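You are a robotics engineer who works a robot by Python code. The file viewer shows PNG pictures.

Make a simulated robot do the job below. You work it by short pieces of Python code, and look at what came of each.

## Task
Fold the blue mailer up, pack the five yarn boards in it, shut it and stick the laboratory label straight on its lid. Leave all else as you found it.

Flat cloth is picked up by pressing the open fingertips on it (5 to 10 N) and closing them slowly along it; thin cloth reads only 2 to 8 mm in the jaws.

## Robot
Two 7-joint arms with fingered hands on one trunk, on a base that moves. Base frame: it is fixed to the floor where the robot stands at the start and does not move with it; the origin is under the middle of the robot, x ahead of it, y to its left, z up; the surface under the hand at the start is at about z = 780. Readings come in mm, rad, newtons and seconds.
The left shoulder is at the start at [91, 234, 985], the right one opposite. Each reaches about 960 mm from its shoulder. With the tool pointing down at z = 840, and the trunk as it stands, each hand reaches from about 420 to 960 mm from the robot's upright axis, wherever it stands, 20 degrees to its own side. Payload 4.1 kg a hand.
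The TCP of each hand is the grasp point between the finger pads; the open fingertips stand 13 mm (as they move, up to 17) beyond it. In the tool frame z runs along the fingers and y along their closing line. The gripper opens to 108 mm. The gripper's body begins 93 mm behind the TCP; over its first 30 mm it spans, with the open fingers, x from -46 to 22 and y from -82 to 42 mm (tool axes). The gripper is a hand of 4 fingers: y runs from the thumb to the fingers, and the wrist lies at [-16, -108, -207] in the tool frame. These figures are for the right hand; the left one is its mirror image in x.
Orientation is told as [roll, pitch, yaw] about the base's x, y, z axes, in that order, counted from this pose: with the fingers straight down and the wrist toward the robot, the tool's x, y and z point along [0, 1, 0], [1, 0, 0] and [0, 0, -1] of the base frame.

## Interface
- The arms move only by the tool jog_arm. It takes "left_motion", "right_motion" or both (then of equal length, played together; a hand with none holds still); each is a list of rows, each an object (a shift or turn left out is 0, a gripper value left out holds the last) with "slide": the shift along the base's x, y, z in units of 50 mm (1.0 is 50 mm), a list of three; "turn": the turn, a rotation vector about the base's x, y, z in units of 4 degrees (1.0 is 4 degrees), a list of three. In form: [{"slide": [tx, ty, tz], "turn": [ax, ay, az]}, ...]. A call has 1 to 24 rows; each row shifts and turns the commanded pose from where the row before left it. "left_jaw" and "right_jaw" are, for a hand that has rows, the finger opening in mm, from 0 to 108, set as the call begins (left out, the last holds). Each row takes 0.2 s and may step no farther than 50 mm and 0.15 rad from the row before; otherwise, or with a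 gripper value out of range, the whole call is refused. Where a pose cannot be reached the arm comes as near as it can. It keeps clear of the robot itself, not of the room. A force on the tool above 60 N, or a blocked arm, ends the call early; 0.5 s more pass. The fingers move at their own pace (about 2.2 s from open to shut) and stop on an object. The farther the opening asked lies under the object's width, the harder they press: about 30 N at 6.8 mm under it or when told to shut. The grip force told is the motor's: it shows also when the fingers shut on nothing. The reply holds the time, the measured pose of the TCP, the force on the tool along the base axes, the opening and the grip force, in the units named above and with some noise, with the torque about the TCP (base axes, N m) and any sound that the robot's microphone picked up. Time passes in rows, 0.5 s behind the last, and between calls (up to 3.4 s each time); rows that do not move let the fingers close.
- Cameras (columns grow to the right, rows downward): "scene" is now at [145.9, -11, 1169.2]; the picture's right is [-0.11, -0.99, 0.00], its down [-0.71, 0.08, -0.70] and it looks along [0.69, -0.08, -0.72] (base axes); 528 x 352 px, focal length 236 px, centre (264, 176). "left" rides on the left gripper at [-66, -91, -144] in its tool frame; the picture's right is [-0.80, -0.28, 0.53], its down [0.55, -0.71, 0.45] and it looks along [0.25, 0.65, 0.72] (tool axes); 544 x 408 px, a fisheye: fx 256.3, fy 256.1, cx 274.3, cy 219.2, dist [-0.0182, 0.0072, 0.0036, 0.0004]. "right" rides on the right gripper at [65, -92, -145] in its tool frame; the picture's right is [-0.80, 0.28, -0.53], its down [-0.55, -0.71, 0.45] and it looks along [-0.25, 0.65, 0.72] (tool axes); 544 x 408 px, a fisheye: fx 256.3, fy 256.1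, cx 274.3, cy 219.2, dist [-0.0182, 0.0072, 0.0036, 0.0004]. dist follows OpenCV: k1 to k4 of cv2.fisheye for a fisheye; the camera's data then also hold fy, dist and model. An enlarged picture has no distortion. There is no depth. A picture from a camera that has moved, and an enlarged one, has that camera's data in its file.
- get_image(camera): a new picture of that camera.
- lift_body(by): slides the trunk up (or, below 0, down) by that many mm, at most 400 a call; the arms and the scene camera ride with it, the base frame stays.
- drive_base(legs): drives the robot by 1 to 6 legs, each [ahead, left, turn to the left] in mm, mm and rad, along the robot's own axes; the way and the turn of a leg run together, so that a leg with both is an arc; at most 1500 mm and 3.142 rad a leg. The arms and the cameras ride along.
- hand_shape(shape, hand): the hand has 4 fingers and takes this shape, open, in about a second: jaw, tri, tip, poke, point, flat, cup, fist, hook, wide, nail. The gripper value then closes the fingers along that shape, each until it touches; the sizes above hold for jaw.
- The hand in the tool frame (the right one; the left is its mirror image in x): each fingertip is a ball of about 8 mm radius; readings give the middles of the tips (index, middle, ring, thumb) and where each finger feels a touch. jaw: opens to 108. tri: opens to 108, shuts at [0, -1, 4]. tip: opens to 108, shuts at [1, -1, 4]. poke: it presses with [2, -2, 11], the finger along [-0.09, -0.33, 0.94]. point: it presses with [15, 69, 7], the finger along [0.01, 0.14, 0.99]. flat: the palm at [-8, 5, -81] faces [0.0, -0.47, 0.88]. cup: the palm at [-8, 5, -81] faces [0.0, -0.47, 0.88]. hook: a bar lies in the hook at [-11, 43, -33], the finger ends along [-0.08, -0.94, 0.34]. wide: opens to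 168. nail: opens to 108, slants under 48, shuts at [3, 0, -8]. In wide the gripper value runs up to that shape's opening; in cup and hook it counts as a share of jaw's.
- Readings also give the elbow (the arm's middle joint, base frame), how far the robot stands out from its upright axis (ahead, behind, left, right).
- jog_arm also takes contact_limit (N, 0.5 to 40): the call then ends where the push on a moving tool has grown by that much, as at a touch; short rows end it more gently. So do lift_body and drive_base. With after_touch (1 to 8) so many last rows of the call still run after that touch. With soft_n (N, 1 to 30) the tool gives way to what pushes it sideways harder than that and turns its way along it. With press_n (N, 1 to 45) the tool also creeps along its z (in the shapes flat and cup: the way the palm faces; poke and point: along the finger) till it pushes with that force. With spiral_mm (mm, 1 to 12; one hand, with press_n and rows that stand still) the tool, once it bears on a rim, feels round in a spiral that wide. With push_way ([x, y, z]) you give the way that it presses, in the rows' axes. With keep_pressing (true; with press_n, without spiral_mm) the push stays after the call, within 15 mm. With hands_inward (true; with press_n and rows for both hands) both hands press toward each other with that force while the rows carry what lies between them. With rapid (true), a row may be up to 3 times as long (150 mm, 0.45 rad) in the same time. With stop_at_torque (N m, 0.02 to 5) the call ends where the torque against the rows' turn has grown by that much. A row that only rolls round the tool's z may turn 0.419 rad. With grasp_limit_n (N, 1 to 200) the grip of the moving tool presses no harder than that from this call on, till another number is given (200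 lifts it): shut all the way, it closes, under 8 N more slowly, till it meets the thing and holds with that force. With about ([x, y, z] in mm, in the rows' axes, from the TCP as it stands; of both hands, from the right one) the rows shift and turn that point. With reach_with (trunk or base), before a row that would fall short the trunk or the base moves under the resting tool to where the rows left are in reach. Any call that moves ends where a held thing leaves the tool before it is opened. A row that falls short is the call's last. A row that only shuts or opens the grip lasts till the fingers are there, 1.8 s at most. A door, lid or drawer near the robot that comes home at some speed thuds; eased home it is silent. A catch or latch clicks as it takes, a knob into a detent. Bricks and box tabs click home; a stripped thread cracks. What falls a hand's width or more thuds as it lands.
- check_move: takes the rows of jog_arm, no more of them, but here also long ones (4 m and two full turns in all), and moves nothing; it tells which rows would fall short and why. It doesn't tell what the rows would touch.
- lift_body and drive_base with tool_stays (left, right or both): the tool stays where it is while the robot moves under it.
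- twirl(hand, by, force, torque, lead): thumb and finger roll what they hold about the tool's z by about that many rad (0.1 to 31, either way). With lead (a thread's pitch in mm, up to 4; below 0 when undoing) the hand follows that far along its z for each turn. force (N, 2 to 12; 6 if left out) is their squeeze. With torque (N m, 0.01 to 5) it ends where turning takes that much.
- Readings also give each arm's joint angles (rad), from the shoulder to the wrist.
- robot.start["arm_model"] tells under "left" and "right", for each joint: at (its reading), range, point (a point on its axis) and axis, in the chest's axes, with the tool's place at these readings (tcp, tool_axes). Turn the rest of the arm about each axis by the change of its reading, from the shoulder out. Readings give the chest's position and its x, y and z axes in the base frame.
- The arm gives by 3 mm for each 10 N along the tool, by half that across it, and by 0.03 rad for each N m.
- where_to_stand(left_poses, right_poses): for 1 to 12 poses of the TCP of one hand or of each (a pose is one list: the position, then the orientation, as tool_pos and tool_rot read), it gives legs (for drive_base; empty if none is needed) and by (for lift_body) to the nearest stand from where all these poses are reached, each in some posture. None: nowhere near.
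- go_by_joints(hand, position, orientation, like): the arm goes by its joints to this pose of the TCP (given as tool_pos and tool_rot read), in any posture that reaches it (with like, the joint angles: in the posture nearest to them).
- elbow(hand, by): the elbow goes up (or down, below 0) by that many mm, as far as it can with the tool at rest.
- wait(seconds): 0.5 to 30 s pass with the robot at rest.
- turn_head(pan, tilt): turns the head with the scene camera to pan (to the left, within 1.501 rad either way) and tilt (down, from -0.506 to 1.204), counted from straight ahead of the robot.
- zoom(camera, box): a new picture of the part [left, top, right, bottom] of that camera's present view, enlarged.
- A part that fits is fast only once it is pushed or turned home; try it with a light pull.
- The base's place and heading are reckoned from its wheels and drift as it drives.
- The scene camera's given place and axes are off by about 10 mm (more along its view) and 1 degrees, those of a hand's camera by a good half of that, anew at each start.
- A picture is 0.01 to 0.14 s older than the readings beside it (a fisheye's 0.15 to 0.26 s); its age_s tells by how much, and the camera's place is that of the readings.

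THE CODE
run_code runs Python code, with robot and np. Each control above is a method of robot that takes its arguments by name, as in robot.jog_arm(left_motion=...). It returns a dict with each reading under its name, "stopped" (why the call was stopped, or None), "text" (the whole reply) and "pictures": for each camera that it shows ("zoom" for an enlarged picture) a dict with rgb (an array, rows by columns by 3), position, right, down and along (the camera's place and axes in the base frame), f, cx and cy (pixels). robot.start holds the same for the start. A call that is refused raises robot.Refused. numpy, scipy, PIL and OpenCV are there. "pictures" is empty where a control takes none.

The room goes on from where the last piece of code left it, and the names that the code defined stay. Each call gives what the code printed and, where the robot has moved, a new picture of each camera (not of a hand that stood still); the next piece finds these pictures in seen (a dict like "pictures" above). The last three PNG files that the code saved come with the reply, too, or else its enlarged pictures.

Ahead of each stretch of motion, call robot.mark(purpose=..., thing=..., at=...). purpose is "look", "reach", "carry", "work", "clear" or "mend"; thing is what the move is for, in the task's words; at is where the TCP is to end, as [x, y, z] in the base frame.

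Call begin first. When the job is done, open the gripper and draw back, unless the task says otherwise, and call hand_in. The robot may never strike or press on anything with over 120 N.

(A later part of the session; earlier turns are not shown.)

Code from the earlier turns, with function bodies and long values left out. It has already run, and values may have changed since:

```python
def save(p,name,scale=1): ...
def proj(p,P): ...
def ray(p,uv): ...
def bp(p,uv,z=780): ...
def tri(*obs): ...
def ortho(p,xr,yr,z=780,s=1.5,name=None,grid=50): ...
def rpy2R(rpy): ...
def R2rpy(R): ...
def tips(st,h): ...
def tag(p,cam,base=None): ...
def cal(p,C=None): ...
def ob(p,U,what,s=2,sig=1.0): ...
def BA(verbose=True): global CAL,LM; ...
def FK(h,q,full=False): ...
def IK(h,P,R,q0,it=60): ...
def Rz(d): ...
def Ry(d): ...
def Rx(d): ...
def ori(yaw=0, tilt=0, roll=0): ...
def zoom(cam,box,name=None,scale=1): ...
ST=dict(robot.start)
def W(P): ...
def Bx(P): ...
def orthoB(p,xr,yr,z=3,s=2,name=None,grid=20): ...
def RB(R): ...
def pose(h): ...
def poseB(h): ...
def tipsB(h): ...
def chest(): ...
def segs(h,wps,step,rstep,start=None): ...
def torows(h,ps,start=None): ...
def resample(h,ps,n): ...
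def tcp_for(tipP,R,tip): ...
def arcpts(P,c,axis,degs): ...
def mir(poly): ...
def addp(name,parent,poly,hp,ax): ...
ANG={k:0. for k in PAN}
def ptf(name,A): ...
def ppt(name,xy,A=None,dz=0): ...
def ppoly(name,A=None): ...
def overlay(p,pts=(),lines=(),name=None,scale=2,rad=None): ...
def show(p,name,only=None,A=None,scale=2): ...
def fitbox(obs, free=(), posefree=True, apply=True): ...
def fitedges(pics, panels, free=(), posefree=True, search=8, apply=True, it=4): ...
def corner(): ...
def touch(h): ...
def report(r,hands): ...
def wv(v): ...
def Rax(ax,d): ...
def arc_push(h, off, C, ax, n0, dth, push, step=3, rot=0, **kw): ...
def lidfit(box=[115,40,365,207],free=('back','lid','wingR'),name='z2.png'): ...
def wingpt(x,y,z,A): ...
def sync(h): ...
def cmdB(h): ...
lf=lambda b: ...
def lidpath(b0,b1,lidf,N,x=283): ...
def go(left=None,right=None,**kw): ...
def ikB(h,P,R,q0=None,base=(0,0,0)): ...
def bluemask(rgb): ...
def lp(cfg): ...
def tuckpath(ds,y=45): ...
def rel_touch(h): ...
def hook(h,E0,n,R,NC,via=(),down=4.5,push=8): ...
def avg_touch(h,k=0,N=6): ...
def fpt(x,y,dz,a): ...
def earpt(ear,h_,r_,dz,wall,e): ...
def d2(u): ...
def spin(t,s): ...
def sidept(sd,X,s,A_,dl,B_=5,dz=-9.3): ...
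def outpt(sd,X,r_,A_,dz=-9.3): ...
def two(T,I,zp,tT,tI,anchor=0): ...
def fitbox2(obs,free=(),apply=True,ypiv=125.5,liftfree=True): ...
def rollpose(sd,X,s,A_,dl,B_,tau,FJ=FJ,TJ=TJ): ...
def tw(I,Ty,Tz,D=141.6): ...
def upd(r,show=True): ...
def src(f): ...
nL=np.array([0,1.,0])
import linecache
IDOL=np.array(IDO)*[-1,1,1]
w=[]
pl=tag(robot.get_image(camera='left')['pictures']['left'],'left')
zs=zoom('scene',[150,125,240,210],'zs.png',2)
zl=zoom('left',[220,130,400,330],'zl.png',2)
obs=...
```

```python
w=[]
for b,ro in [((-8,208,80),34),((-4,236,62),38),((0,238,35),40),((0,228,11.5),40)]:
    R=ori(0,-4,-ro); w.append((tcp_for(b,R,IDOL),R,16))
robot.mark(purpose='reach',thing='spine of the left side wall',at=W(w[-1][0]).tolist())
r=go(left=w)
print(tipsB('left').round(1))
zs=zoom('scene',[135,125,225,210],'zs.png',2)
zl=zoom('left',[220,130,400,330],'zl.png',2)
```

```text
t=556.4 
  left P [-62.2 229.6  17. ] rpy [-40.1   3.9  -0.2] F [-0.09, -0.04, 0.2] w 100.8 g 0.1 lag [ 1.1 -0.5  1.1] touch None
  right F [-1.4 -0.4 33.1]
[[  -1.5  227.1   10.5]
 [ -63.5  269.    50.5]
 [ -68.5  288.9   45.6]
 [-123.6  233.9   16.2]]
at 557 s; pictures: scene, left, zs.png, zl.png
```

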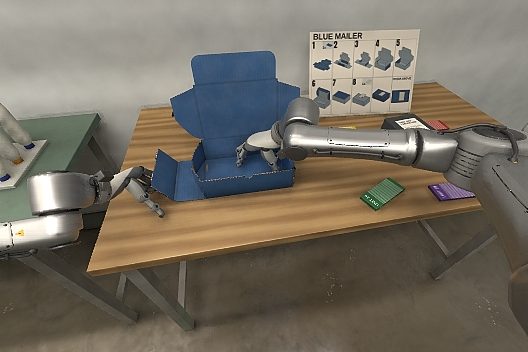

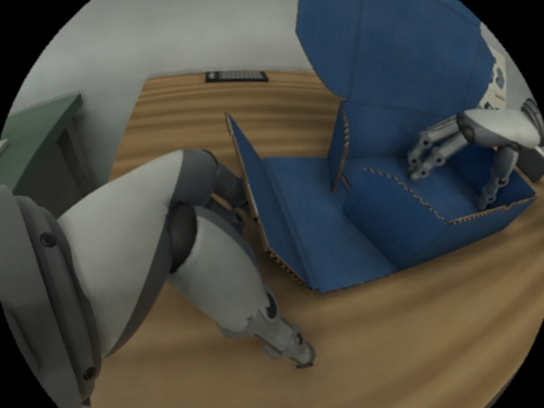

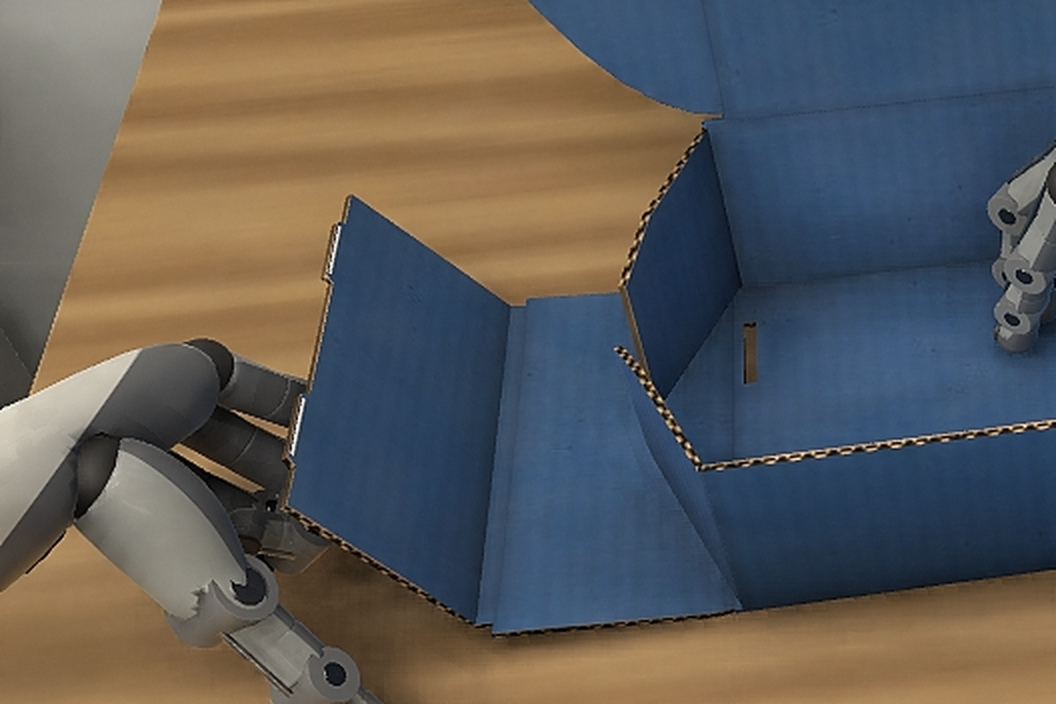

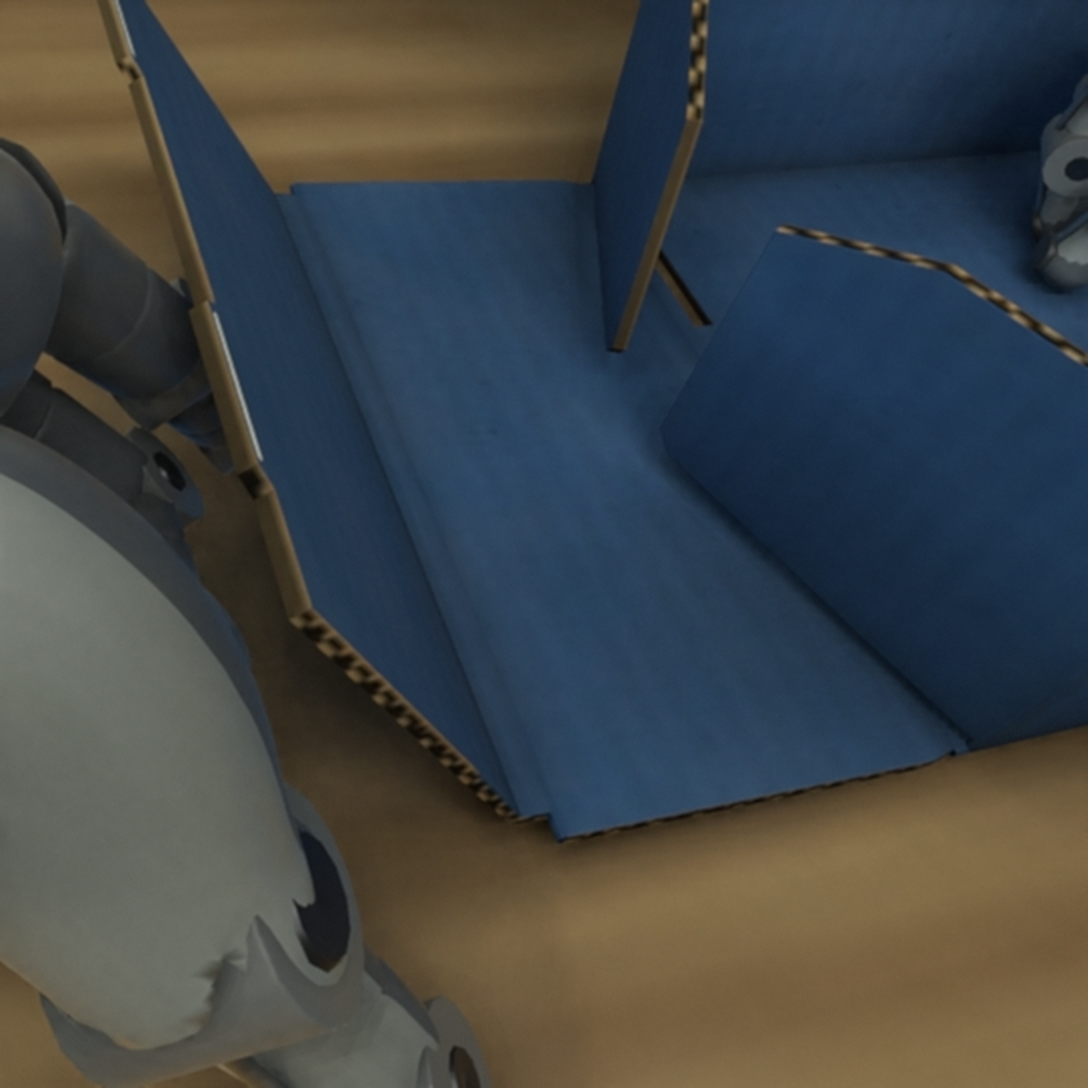

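```python
sync('left'); P,R=cmdB('left'); A_c=np.array([0,125.5,2.3])
robot.mark(purpose='work',thing='left outer wall of the mailer',at=W(P+[0,-25,45]).tolist())
r=go(left=[(P+[0,-7,0],R,3.5)],hold=3,press_n=6,push_way=wv(-nL))
print(tipsB('left')[0].round(1))
IB=np.array(ST['left_fingertips'][0])
f=arc_push('left',IB,A_c,(1,0,0),nL,15,6,step=4,rot=0)
if f>2.5:
    f=arc_push('left',IB,A_c,(1,0,0),nL,17,6,step=4,rot=0)
zs=zoom('scene',[135,125,225,210],'zs.png',2)
```

```text
t=558.4 
  left P [-62.6 217.2  17.3] rpy [-39.9   3.7   0.3] F [-0.04, 3.39, 0.24] w 105.4 g 0.0 lag [-0.  -0.7 -0.3] touch [[-0.9, 210.9, 13.0], None, None, None]
  right F [-1.2 -2.1 32.8]
[ -0.9 216.4  10.5]
t=560.1 
  left P [-61.8 212.9  39.6] rpy [-39.6   4.2   0.9] F [1.94, 6.95, -5.2] w 103.4 g 0.2 lag [-0.3 -1.1  0.7] touch [[-1.9, 208.2, 32.0], None, None, None]
  right F [-1.3 -2.4 33.7]
   angle 18.9 radius 92.2 (was 91.2) Fr 4.89 Ft -7.17
t=562.1 
  left P [-61.9 196.2  63.9] rpy [-39.8   3.8   0.4] F [0.43, 3.06, 0.4] w 103.4 g 0.1 lag [-0.1 -0.7 -0.3] touch [[-2.2, 187.0, 55.8], None, None, None]
  right F [-1.4 -1.8 32.9]
   angle 38.0 radius 88.7 (was 92.2) Fr 2.66 Ft -1.57
at 562 s; pictures: scene, left, zs.png
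```

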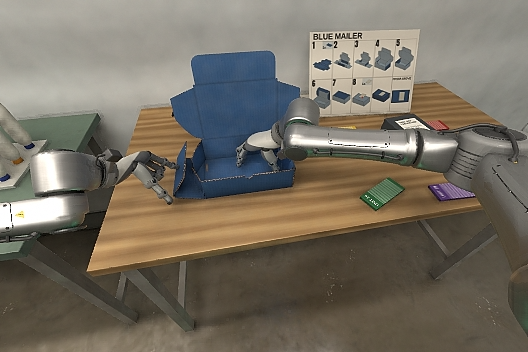

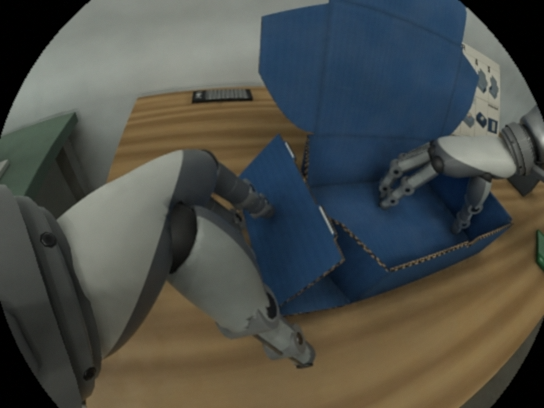

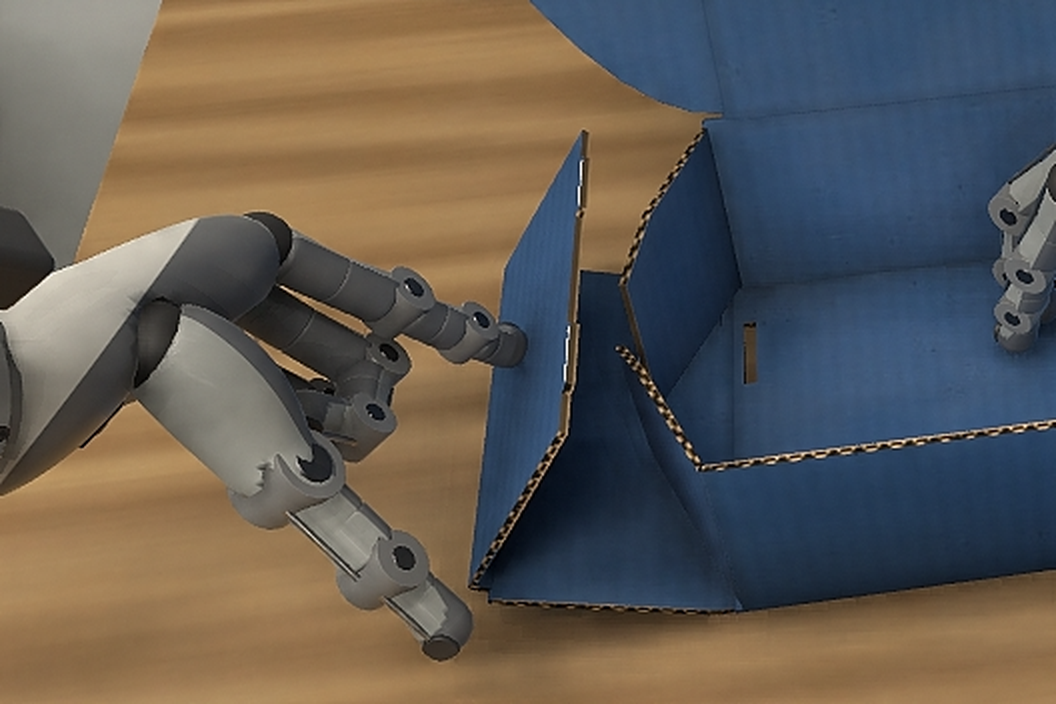

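```python
zl=zoom('left',[220,130,400,330],'zl.png',2)
obs=[(zs,(585,130),'inL',(75.7,283)),(zs,(566,434),'inL',(-75.7,283)),(zs,(490,602),'outL',(-83,202.5)),(zs,(738,610),'outL',(-83,125.5)),(zs,(701,468),'front',(-158.3,122.3)),(zs,(705,121),'back',(158,122.3)),(zs,(472,588),'inL',(-78.5,209.3)),
(zs,(618,348),'fearL',(-140,199)),(zs,(624,284),'bearL',(140,199))]
fitbox2(obs,free=['outL','spineL','inL','front','back','fearL','bearL'],liftfree=False,apply=False)
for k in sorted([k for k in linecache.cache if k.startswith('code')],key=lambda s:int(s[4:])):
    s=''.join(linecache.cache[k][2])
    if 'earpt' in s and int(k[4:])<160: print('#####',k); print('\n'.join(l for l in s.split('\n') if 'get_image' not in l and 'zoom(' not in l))
```

```text
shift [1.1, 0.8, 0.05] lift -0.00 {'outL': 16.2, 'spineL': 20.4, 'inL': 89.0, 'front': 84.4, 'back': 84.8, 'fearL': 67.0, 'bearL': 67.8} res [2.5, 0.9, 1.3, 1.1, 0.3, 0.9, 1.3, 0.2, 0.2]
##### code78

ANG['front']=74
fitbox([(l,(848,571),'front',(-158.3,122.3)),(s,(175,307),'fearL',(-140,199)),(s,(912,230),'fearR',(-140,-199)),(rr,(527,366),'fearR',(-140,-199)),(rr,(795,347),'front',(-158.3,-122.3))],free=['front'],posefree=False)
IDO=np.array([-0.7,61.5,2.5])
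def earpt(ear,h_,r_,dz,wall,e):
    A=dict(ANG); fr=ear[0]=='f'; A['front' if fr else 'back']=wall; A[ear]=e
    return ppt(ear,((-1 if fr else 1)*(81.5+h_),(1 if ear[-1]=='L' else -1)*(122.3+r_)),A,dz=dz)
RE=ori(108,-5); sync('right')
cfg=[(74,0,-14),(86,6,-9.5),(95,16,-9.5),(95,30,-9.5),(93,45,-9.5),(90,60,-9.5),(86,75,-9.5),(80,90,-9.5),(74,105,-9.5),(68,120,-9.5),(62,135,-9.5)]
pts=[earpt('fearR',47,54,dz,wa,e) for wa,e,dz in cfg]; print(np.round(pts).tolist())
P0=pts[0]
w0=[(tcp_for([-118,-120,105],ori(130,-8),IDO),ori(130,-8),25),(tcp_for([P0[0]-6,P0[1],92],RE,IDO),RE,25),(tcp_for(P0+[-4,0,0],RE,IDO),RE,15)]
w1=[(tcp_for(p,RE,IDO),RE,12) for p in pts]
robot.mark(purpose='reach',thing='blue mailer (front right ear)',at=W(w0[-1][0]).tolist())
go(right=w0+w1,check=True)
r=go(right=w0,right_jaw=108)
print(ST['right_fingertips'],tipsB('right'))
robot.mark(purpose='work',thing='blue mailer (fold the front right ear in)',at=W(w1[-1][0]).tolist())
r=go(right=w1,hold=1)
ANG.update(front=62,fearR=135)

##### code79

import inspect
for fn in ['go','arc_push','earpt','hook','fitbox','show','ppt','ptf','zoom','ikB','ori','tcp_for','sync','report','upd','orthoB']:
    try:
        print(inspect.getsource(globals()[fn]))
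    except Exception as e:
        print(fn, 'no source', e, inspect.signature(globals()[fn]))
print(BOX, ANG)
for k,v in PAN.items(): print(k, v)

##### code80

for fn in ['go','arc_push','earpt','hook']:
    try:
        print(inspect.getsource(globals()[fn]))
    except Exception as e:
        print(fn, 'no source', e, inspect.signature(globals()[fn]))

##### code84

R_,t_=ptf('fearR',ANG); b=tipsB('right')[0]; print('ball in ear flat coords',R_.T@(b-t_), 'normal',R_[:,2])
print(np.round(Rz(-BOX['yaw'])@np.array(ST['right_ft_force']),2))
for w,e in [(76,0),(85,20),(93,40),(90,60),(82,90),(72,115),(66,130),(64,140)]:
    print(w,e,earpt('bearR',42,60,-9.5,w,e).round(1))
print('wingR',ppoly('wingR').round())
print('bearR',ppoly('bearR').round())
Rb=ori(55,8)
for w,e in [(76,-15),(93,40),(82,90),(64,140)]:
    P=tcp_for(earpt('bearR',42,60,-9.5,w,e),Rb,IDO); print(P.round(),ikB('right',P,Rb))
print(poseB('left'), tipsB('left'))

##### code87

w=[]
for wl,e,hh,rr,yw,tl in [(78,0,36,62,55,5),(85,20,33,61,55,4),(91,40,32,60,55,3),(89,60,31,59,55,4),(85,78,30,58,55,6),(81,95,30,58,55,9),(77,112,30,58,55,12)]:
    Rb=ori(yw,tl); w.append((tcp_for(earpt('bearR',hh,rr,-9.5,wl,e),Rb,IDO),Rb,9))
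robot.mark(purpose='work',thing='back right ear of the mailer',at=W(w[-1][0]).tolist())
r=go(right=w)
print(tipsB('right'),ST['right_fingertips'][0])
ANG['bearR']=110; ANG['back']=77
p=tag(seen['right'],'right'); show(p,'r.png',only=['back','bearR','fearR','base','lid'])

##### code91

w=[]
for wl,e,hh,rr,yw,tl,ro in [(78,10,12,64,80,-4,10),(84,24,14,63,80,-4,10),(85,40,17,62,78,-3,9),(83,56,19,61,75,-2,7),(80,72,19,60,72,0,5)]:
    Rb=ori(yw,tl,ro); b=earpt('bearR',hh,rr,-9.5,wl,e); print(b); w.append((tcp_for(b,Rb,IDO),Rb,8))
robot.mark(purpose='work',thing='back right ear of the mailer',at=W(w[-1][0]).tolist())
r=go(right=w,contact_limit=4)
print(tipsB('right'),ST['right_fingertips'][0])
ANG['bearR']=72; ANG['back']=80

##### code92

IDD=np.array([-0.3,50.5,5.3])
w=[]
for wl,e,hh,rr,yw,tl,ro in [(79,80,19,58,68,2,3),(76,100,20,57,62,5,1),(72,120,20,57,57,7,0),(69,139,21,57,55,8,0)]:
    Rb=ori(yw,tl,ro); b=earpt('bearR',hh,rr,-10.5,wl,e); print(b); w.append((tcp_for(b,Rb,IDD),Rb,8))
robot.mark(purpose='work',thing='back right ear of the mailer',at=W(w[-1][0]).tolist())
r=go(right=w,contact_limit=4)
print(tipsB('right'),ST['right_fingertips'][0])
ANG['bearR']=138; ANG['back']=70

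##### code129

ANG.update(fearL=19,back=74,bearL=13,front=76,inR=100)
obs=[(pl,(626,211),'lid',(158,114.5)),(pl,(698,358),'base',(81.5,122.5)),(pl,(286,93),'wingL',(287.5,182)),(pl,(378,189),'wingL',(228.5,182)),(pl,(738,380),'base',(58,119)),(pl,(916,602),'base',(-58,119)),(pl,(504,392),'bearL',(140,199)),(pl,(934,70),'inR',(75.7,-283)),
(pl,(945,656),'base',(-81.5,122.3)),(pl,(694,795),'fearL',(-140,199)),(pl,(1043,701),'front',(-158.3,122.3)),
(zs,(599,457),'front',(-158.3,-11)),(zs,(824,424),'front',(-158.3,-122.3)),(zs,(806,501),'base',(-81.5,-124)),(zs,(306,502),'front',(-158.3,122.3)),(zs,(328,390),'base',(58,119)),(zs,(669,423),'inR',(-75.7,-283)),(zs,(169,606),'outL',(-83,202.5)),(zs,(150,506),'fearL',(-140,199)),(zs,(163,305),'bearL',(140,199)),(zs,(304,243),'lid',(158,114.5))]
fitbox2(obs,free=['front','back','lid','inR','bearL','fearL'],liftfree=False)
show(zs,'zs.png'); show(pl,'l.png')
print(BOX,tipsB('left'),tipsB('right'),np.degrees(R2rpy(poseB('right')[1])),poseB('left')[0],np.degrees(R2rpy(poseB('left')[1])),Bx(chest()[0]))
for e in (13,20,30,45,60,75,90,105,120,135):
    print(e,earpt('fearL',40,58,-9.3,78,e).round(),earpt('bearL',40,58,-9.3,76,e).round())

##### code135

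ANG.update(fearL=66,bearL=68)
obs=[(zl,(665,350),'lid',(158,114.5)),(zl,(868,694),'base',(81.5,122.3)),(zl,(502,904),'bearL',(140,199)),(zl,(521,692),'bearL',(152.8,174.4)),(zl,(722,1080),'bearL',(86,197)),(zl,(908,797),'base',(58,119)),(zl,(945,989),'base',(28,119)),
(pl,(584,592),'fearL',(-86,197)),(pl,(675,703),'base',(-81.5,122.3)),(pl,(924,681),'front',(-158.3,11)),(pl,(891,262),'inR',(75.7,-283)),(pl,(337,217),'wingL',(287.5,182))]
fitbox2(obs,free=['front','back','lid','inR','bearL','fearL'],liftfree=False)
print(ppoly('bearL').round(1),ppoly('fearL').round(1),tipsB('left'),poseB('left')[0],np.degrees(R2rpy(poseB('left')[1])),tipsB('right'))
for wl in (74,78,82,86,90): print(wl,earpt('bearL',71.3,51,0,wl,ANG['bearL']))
at 564 s; pictures: zl.png
```

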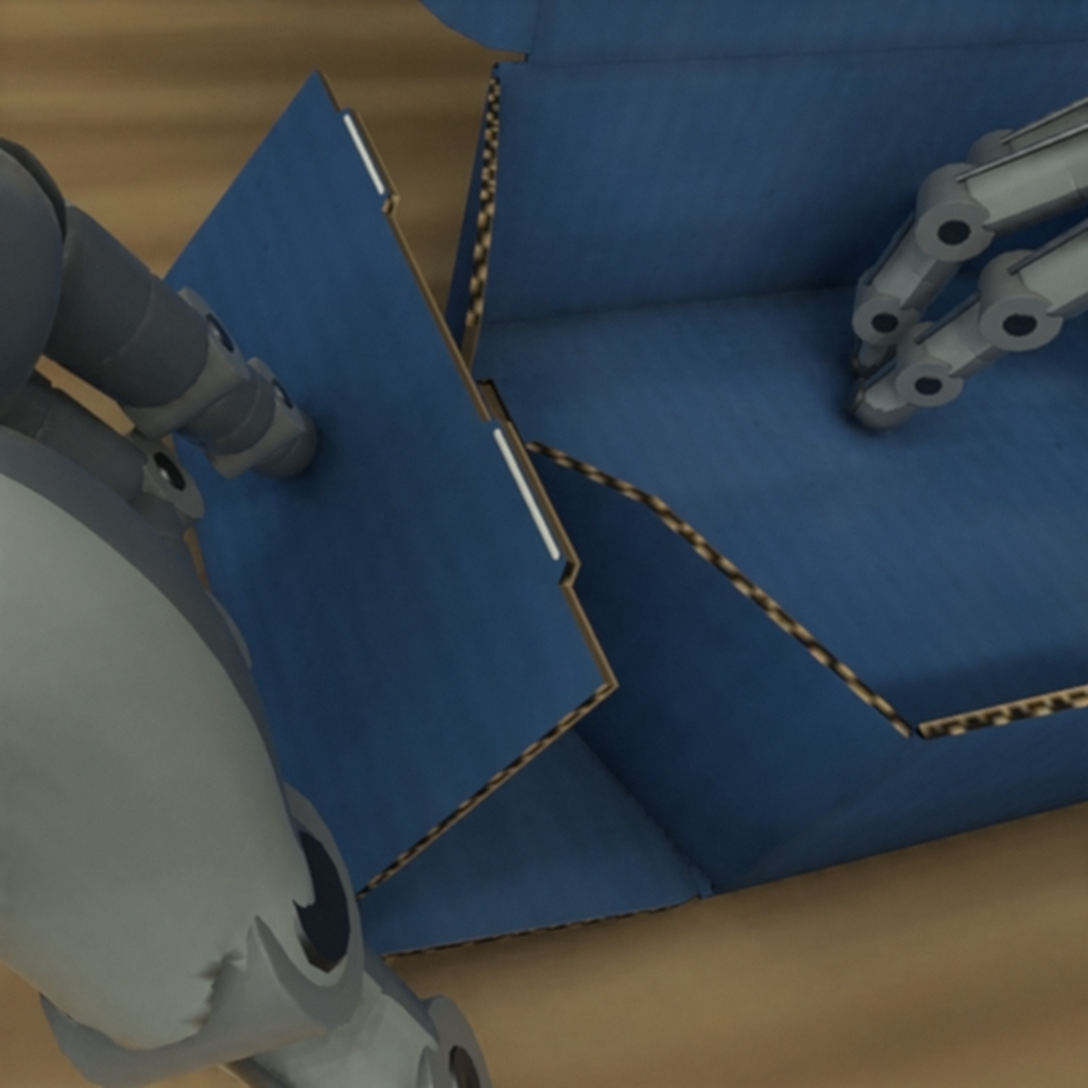

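```python
sync('left'); P,R=cmdB('left')
R1=ori(0,-4,-36); R2=ori(0,-3,-24); R3=ori(0,0,-10); R4=ori(0,0,0)
w=[(tcp_for((0,222,62),R1,IDOL),R1,14),(tcp_for((8,238,88),R1,IDOL),R1,18),((-32,228,116),R2,22),((-8,190,108),R3,22),((0,172,88),R4,18),((0,168,60),R4,14)]
for q in [(0,168,60),(0,78,60)]: print(ikB('left',np.array(q,float),R4))
go(left=w,check=True)
robot.mark(purpose='mend',thing='both left ears of the mailer',at=W(w[-1][0]).tolist())
r=go(left=w,left_jaw=79)
print(tipsB('left').round(1),ST['left_fingertips'])
zs=zoom('scene',[135,125,225,210],'zs.png',2)
```

```text
(array([ 1.3,  0.9, -1.5,  2. ,  0.7, -1.3,  1.6]), 'err 0/0 margin 0.48(j4) elbow [-238.  496.  322.] wrist [-108.  184.  267.]')
(array([ 1.4,  0.7, -1.5,  1.9,  0.8, -1.3,  1.7]), 'err 0/0 margin 0.59(j4) elbow [-202.  419.  320.] wrist [-108.   94.  267.]')
14 rows: every row is in reach
left fingertips at the last pose, as now bent (base frame): [[737.0, 356.0, 837.0], [678.0, 389.0, 890.0], [681.0, 407.0, 899.0], [624.0, 407.0, 838.0]]
t=570.2 
  left P [ -0.7 168.   58.6] rpy [ 0.1  0.3 -0.1] F [0.38, -0.71, 0.2] w 80.6 g 0.2 lag [0.7 0.  1.4] touch None
  right F [-0.8 -0.3 32.9]
[[ 46.3 167.4  53.4]
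 [ -4.2 176.7 109.5]
 [ -8.8 195.1 118.4]
 [-49.4 173.   55.7]] [[-0.5, 47.1, 5.0], [8.7, -3.7, -50.9], [27.2, -8.4, -59.7], [4.9, -48.6, 3.1]]
at 570 s; pictures: scene, left, zs.png
```

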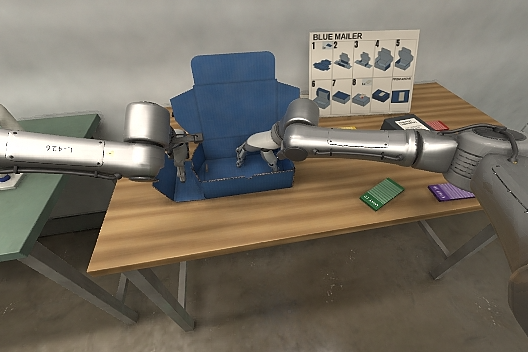

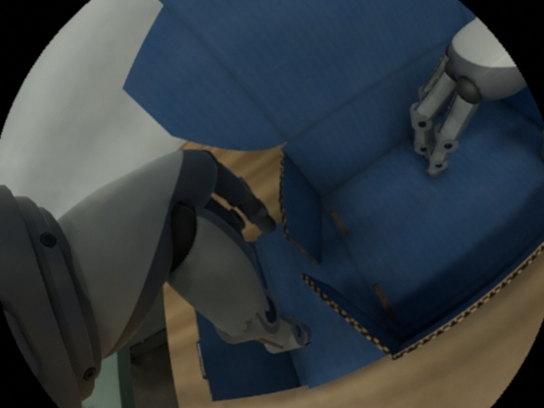

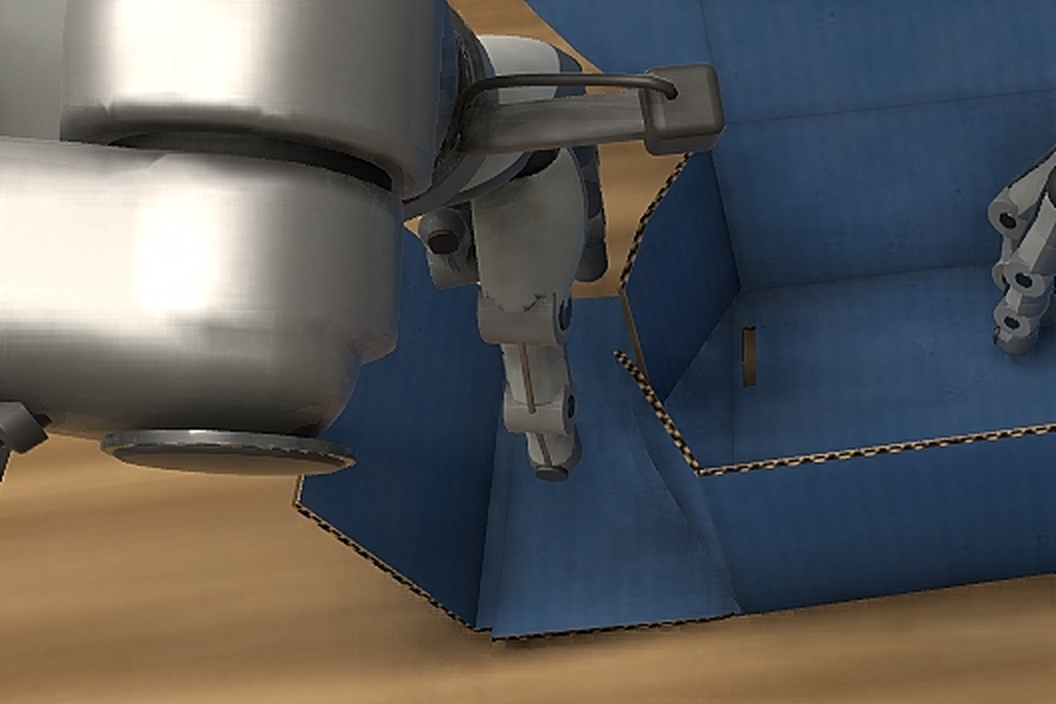

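```python
sync('left'); R4=ori(3.3,0,0)
robot.mark(purpose='work',thing='both left ears of the mailer',at=W([2,79,60]).tolist())
r=go(left=[((2,150,61),R4,9),((2,79,61),R4,7)],hold=1,contact_limit=8)
print(tipsB('left').round(1),ST['left_fingertips'])
pl=tag(robot.get_image(camera='left')['pictures']['left'],'left')
A=dict(ANG); A.update(fearL=145,bearL=145,outL=2,spineL=20,inL=48,front=85,back=85)
show(pl,'l.png',A=A)
pr=tag(robot.get_image(camera='right')['pictures']['right'],'right'); show(pr,'r.png',A=A)
```

```text
t=574.6 
  left P [ 0.2 80.6 62.2] rpy [-0.1  0.3  3.3] F [0.04, 0.45, 0.1] w 76.4 g 0.6 lag [ 1.8 -1.6 -1.2] touch [[54.5, 77.0, 74.0], None, None, [-54.7, 77.0, 73.0]]
  right F [-1.5  0.6 33.1]
[[ 43.5  82.9  56.7]
 [ -3.8  89.2 118.3]
 [ -7.7 106.9 126.3]
 [-43.6  83.8  59.2]] [[-0.2, 43.4, 5.3], [8.7, -3.7, -56.1], [26.5, -6.7, -64.1], [5.6, -43.5, 3.2]]
at 575 s; pictures: scene, left, l.png, r.png
```

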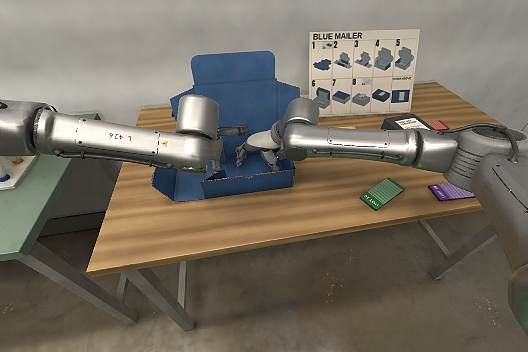

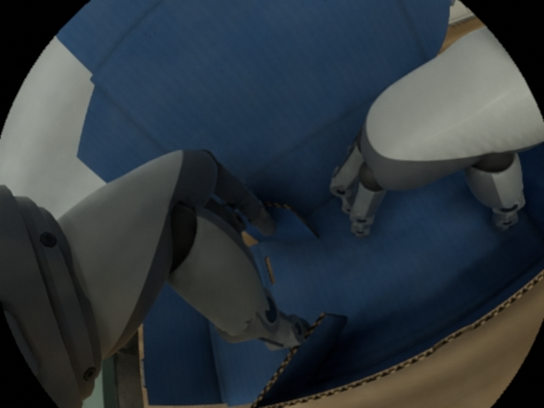

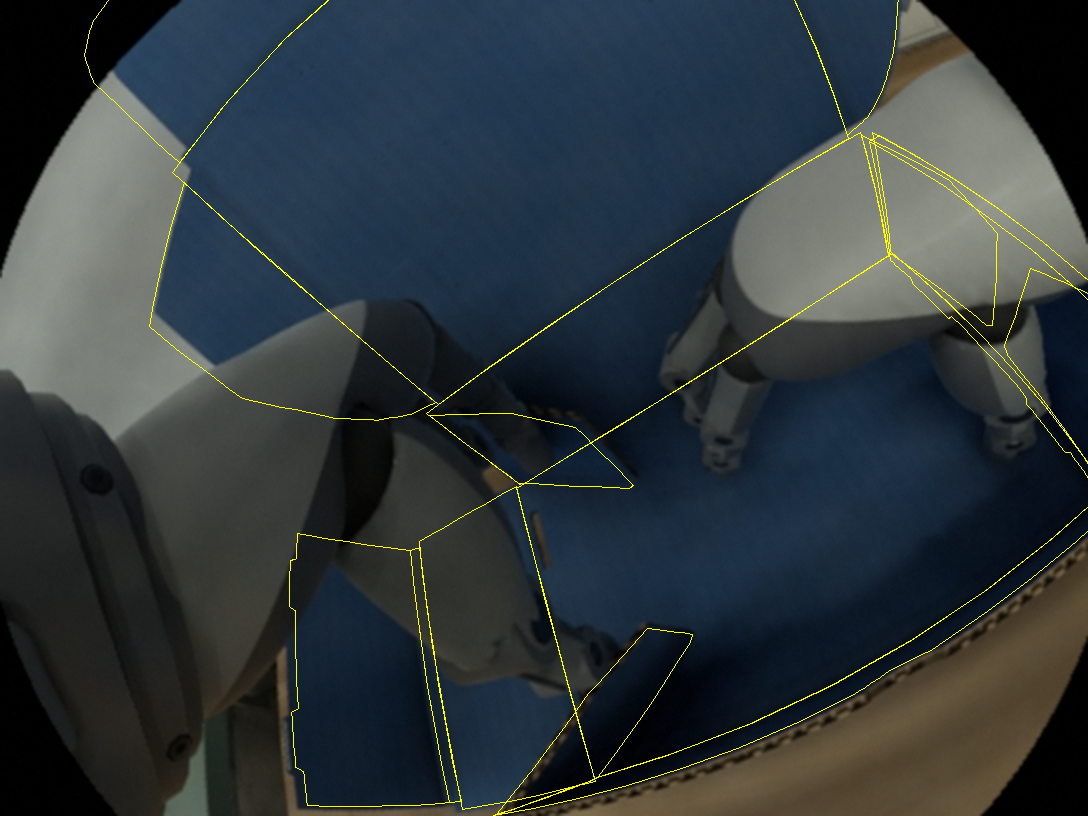

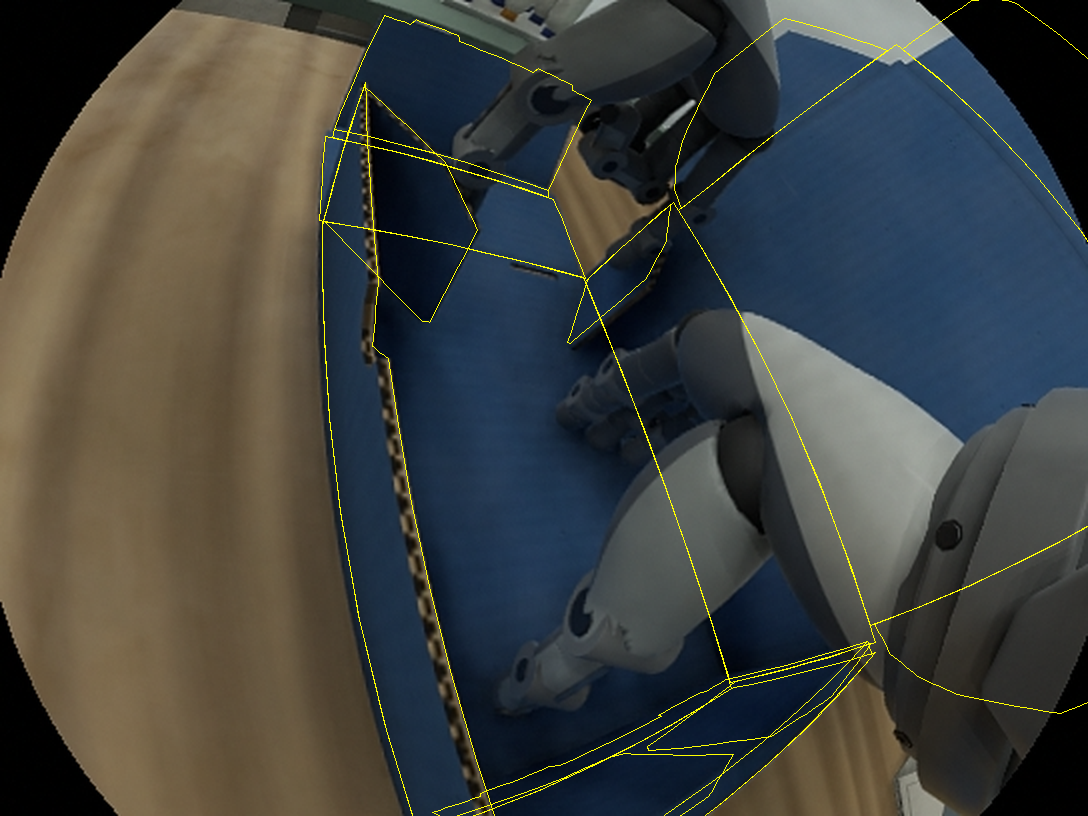

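```python
P,R=cmdB('left')
r=go(left=[(P+[0,-3,0],R,3),(P+[0,-3,0],R),((2,112,64),R,14),((2,142,72),R,16),((0,168,100),ori(2,0,-3),22)])
zs=zoom('scene',[135,125,225,210],'zs.png',2)
zl=zoom('left',[220,170,440,390],'zl.png',2)
```

```text
t=579.4 
  left P [ -1.2 170.  101. ] rpy [-2.8 -0.1  1.5] F [-0.15, -0.16, 0.4] w 83.2 g 0.1 lag [ 1.2 -2.  -1. ] touch None
  right F [-0.2 -0.1 33.6]
at 580 s; pictures: scene, left, zs.png, zl.png
```

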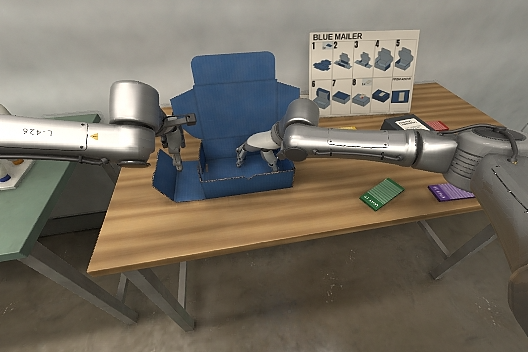

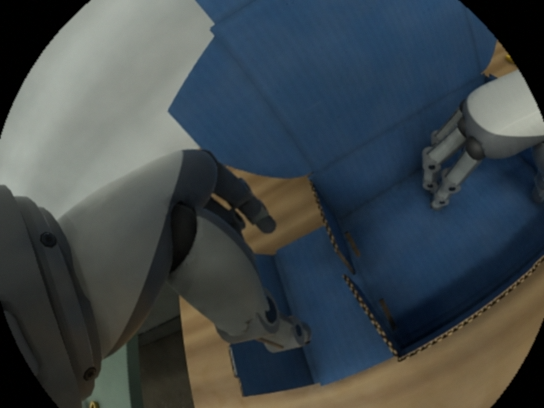

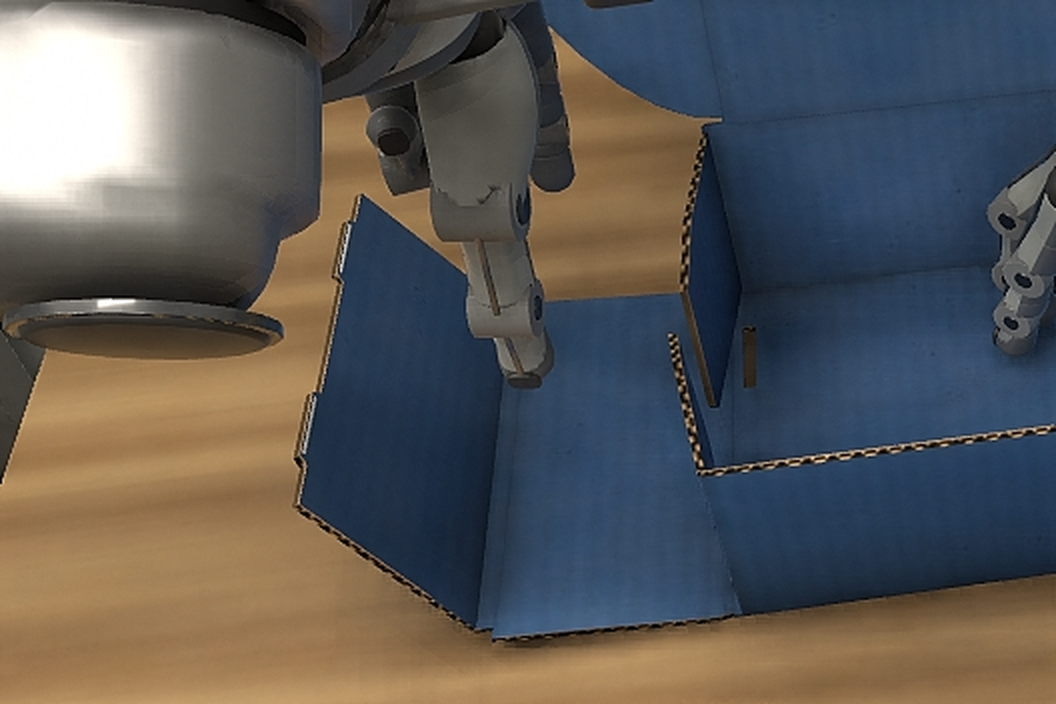

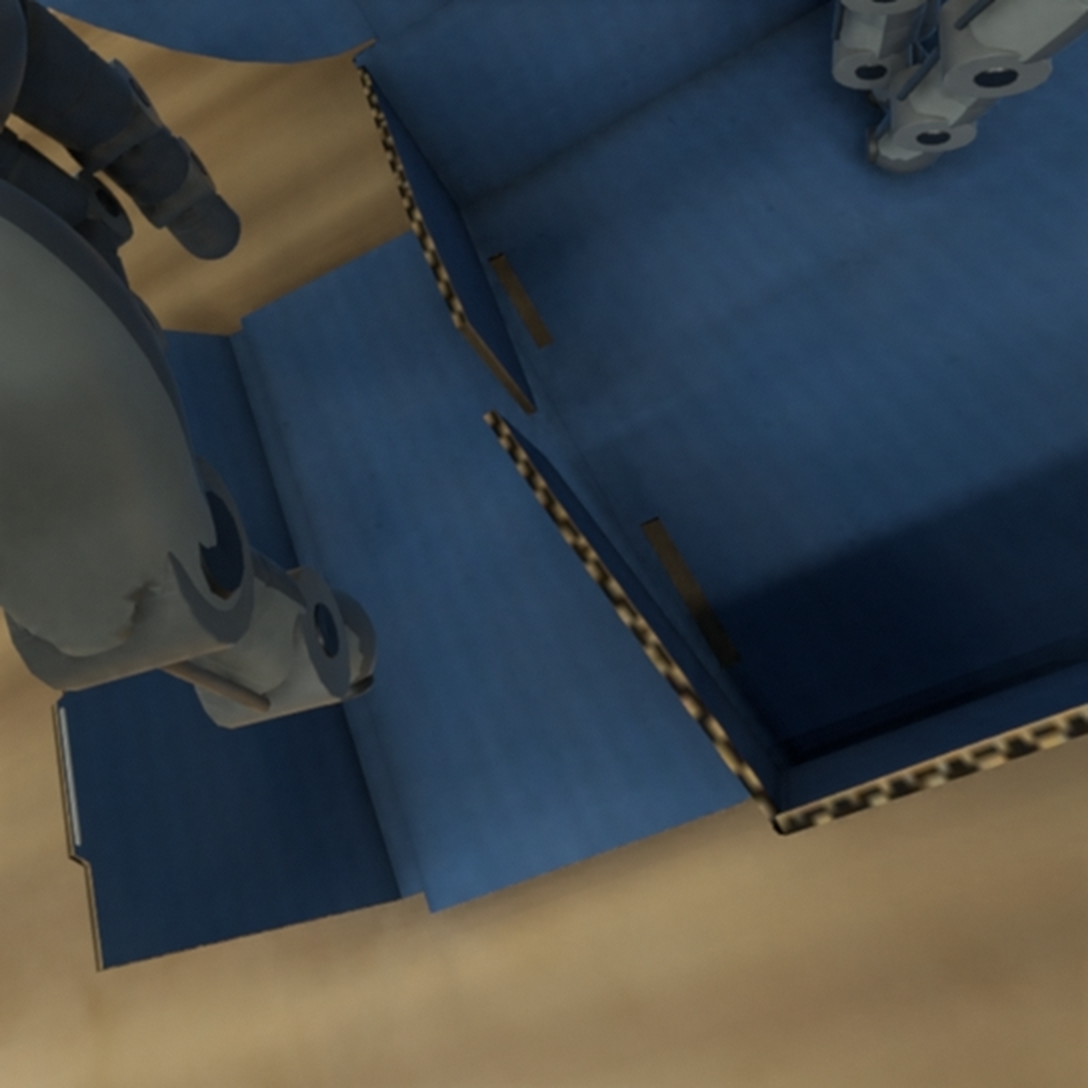

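```python
obs=[(zs,(361,196),'inL',(75.7,283)),(zs,(298,506),'inL',(-75.7,283)),(zs,(493,641),'outL',(-83,202.5)),(zs,(740,615),'outL',(-83,125.5)),(zs,(701,473),'front',(-158.3,122.3)),(zs,(706,125),'back',(158,122.3)),
(zs,(672,335),'fearL',(-140,199)),(zs,(684,292),'bearL',(140,199)),(zs,(714,406),'bearL',(86,197)),
(zl,(100,969),'inL',(-75.7,283)),(zl,(430,912),'outL',(-83,202.5)),(zl,(241,320),'outL',(83,202.5)),(zl,(780,826),'front',(-158.3,122.3)),(zl,(360,62),'back',(158,122.3)),(zl,(489,413),'fearL',(-140,199)),(zl,(459,322),'bearL',(140,199)),(zl,(531,411),'bearL',(86,197))]
ANG.update(outL=2,spineL=20,inL=48,fearL=82,bearL=84)
fitbox2(obs,free=['outL','spineL','inL','front','back','fearL','bearL'],liftfree=False,apply=True)
print(ppoly('fearL').round(1),ppoly('bearL').round(1),ppoly('inL').round(1)[:2])
```

```text
shift [-0.24, -0.05, -0.03] lift -0.00 {'outL': 6.5, 'spineL': -3.6, 'inL': 57.5, 'front': 84.7, 'back': 84.0, 'fearL': 80.6, 'bearL': 83.4} res [1.4, 1.1, 3.8, 1.8, 1.3, 0.9, 1.1, 2.0, 0.6, 1.8, 2.9, 1.5, 1.7, 2.0, 4.6, 0.8, 0.3]
[[-81.8 122.3   5.3]
 [-10.3 134.1  11.9]
 [ -6.7 134.8  15.7]
 [-11.5 134.8  67.5]
 [-36.9 130.8  78. ]
 [-88.4 122.3  77. ]] [[ 81.8 122.3   5.3]
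 [ 10.  130.6  12.8]
 [  6.4 131.1  16.7]
 [ 11.8 131.1  68.4]
 [ 37.5 128.2  78.6]
 [ 89.3 122.3  76.4]] [[-78.5 208.8  11.3]
 [-75.7 245.2  75.4]]
at 580 s; pictures: none, as the robot has not moved
```

```python
sync('left')
Rb=ori(0,-4,-30); Rc=ori(0,-4,-40)
w=[((-22,235,108),ori(1,-2,-14),30),(tcp_for((-8,282,78),Rb,IDOL),Rb,26),(tcp_for((-3,268,38),Rc,IDOL),Rc,20),(tcp_for((0,240,15),Rc,IDOL),Rc,16),(tcp_for((0,227,12),Rc,IDOL),Rc,10)]
robot.mark(purpose='reach',thing='spine of the left side wall',at=W(w[-1][0]).tolist())
r=go(left=w,left_jaw=108)
sync('left'); P,R=cmdB('left')
robot.mark(purpose='work',thing='left outer wall of the mailer',at=W(P+[0,-35,50]).tolist())
r=go(left=[(P+[0,-7,0],R,3.5)],hold=3,press_n=6,push_way=wv(-nL))
print(tipsB('left')[0].round(1))
IB=np.array(ST['left_fingertips'][0])
f=arc_push('left',IB,A_c,(1,0,0),nL,15,6,step=4,rot=0)
if f>2.5:
    f=arc_push('left',IB,A_c,(1,0,0),nL,17,6,step=4,rot=0)
zs=zoom('scene',[135,125,225,210],'zs.png',2)
```

```text
t=583.1 
  left P [-60.7 226.9  17.5] rpy [-40.3   4.    0.1] F [0.07, -0.19, 1.6] w 103.4 g 0.0 lag [-0.5  1.1  1.1] touch None
  right F [-0.3 -0.9 32.3]
t=584.7 
  left P [-59.8 215.9  18.9] rpy [-40.2   4.1   0.5] F [0.12, 3.51, 0.21] w 103.9 g 0.1 lag [-0.  -0.8 -0.3] touch [[0.0, 210.7, 15.2], None, None, None]
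  right F [-0.5 -1.6 32.7]
[  1.1 213.6  12.5]
t=586.4 
  left P [-59.4 206.8  38.5] rpy [-40.2   4.1   0.7] F [0.61, 3.98, 0.8] w 101.3 g 0.0 lag [-0.1 -0.9 -0.5] touch [[1.5, 201.6, 36.3], None, None, None]
  right F [-0.4 -2.6 33.3]
   angle 20.6 radius 84.5 (was 88.6) Fr 4.01 Ft -0.66
t=588.4 
  left P [-60.  189.8  58.6] rpy [-40.3   4.1   0.3] F [0.18, 0.93, -1.7] w 99.9 g 0.1 lag [-0.  -0.1  0.3] touch [[-7.8, 184.9, 60.5], None, None, None]
  right F [-0.4 -1.  33.5]
   angle 39.0 radius 79.4 (was 84.5) Fr -0.35 Ft -1.90
at 588 s; pictures: scene, left, zs.png
```

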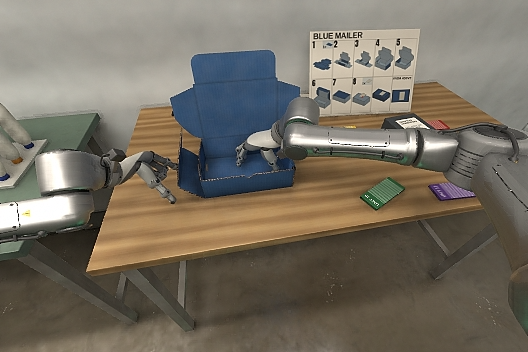

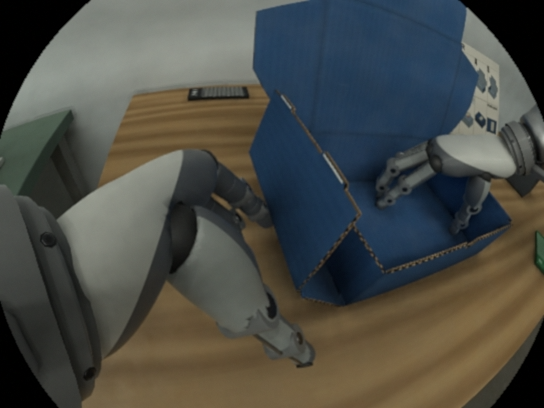

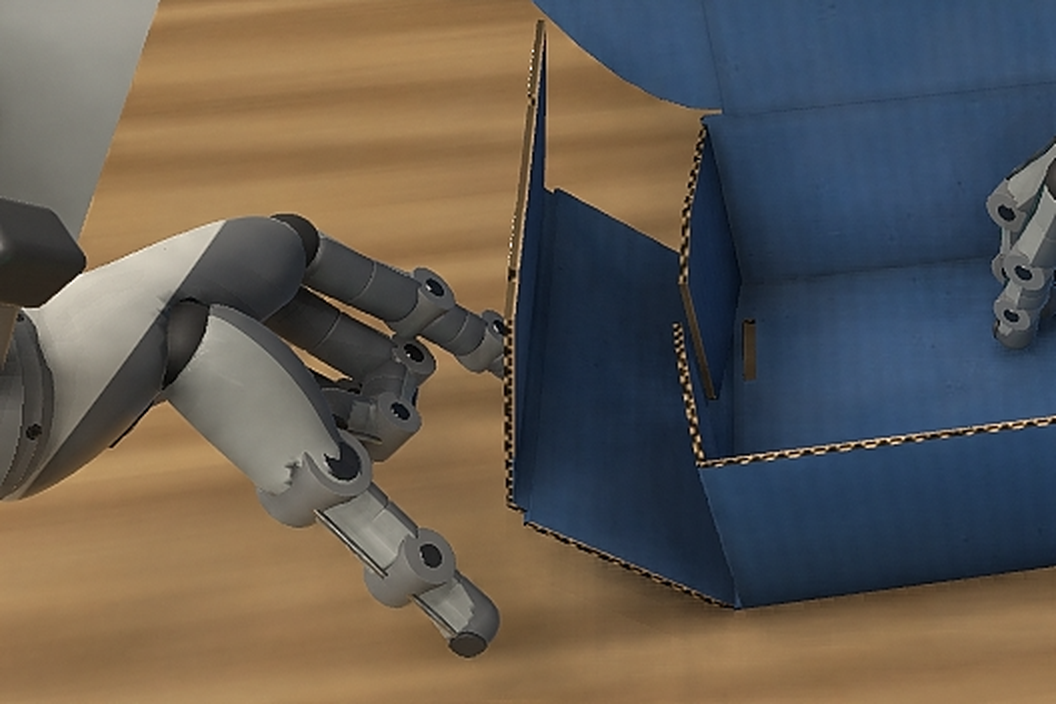

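```python
sync('left'); w=[]
for A_,r_,yw,tl,ro in [(53,73,-2,-3,-38),(64,70,-5,-2,-35),(77,67,-8,-1,-31),(89,65,-12,0,-27)]:
    R=ori(yw,tl,ro); b=outpt('L',0,r_,A_); P=tcp_for(b,R,IDOL); print(b.round(1),'thumb',(P+R@[7,-61.5,2]).round()); w.append((P,R,7))
print(ikB('left',w[-1][0],w[-1][1]))
robot.mark(purpose='work',thing='left outer wall of the mailer',at=W(w[-1][0]).tolist())
r=go(left=w,contact_limit=7)
print(tipsB('left').round(1),ST['left_joint angles'])
zs=zoom('scene',[150,115,240,200],'zs.png',2)
ANG.update(outL=88,spineL=3,inL=52,fearL=89,bearL=89)
pr=tag(robot.get_image(camera='right')['pictures']['right'],'right'); show(pr,'r.png')
```

```text
[  0.  176.9  55. ] thumb [-123.  186.   58.]
[  0.  164.5  61.1] thumb [-122.  181.   62.]
[  0.  149.6  65.5] thumb [-121.  172.   65.]
[  0.  135.9  67.1] thumb [-119.  167.   65.]
(array([ 1.1,  1.2, -1.3,  2.2,  0.7, -0.7,  1.6]), 'err 0/0 margin 0.33(j4) elbow [-305.  576.  293.] wrist [-143.  278.  247.]')
t=590.7 
  left P [-59.7 148.2  68.4] rpy [-27.    0.3 -11.9] F [0.66, 2.18, 0.9] w 98.7 g 0.0 lag [-0.3  1.   1.3] touch [[-4.6, 127.5, 59.9], None, None, None]
  right F [-1.5 -1.2 32.9]
[[  -7.9  135.3   63.8]
 [ -57.6  179.6  110. ]
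 [ -56.2  199.7  109.4]
 [-117.8  166.9   64. ]] [1.182, 1.187, -1.471, 2.19, 0.681, -0.688, 1.684]
at 591 s; pictures: scene, left, zs.png, r.png
```

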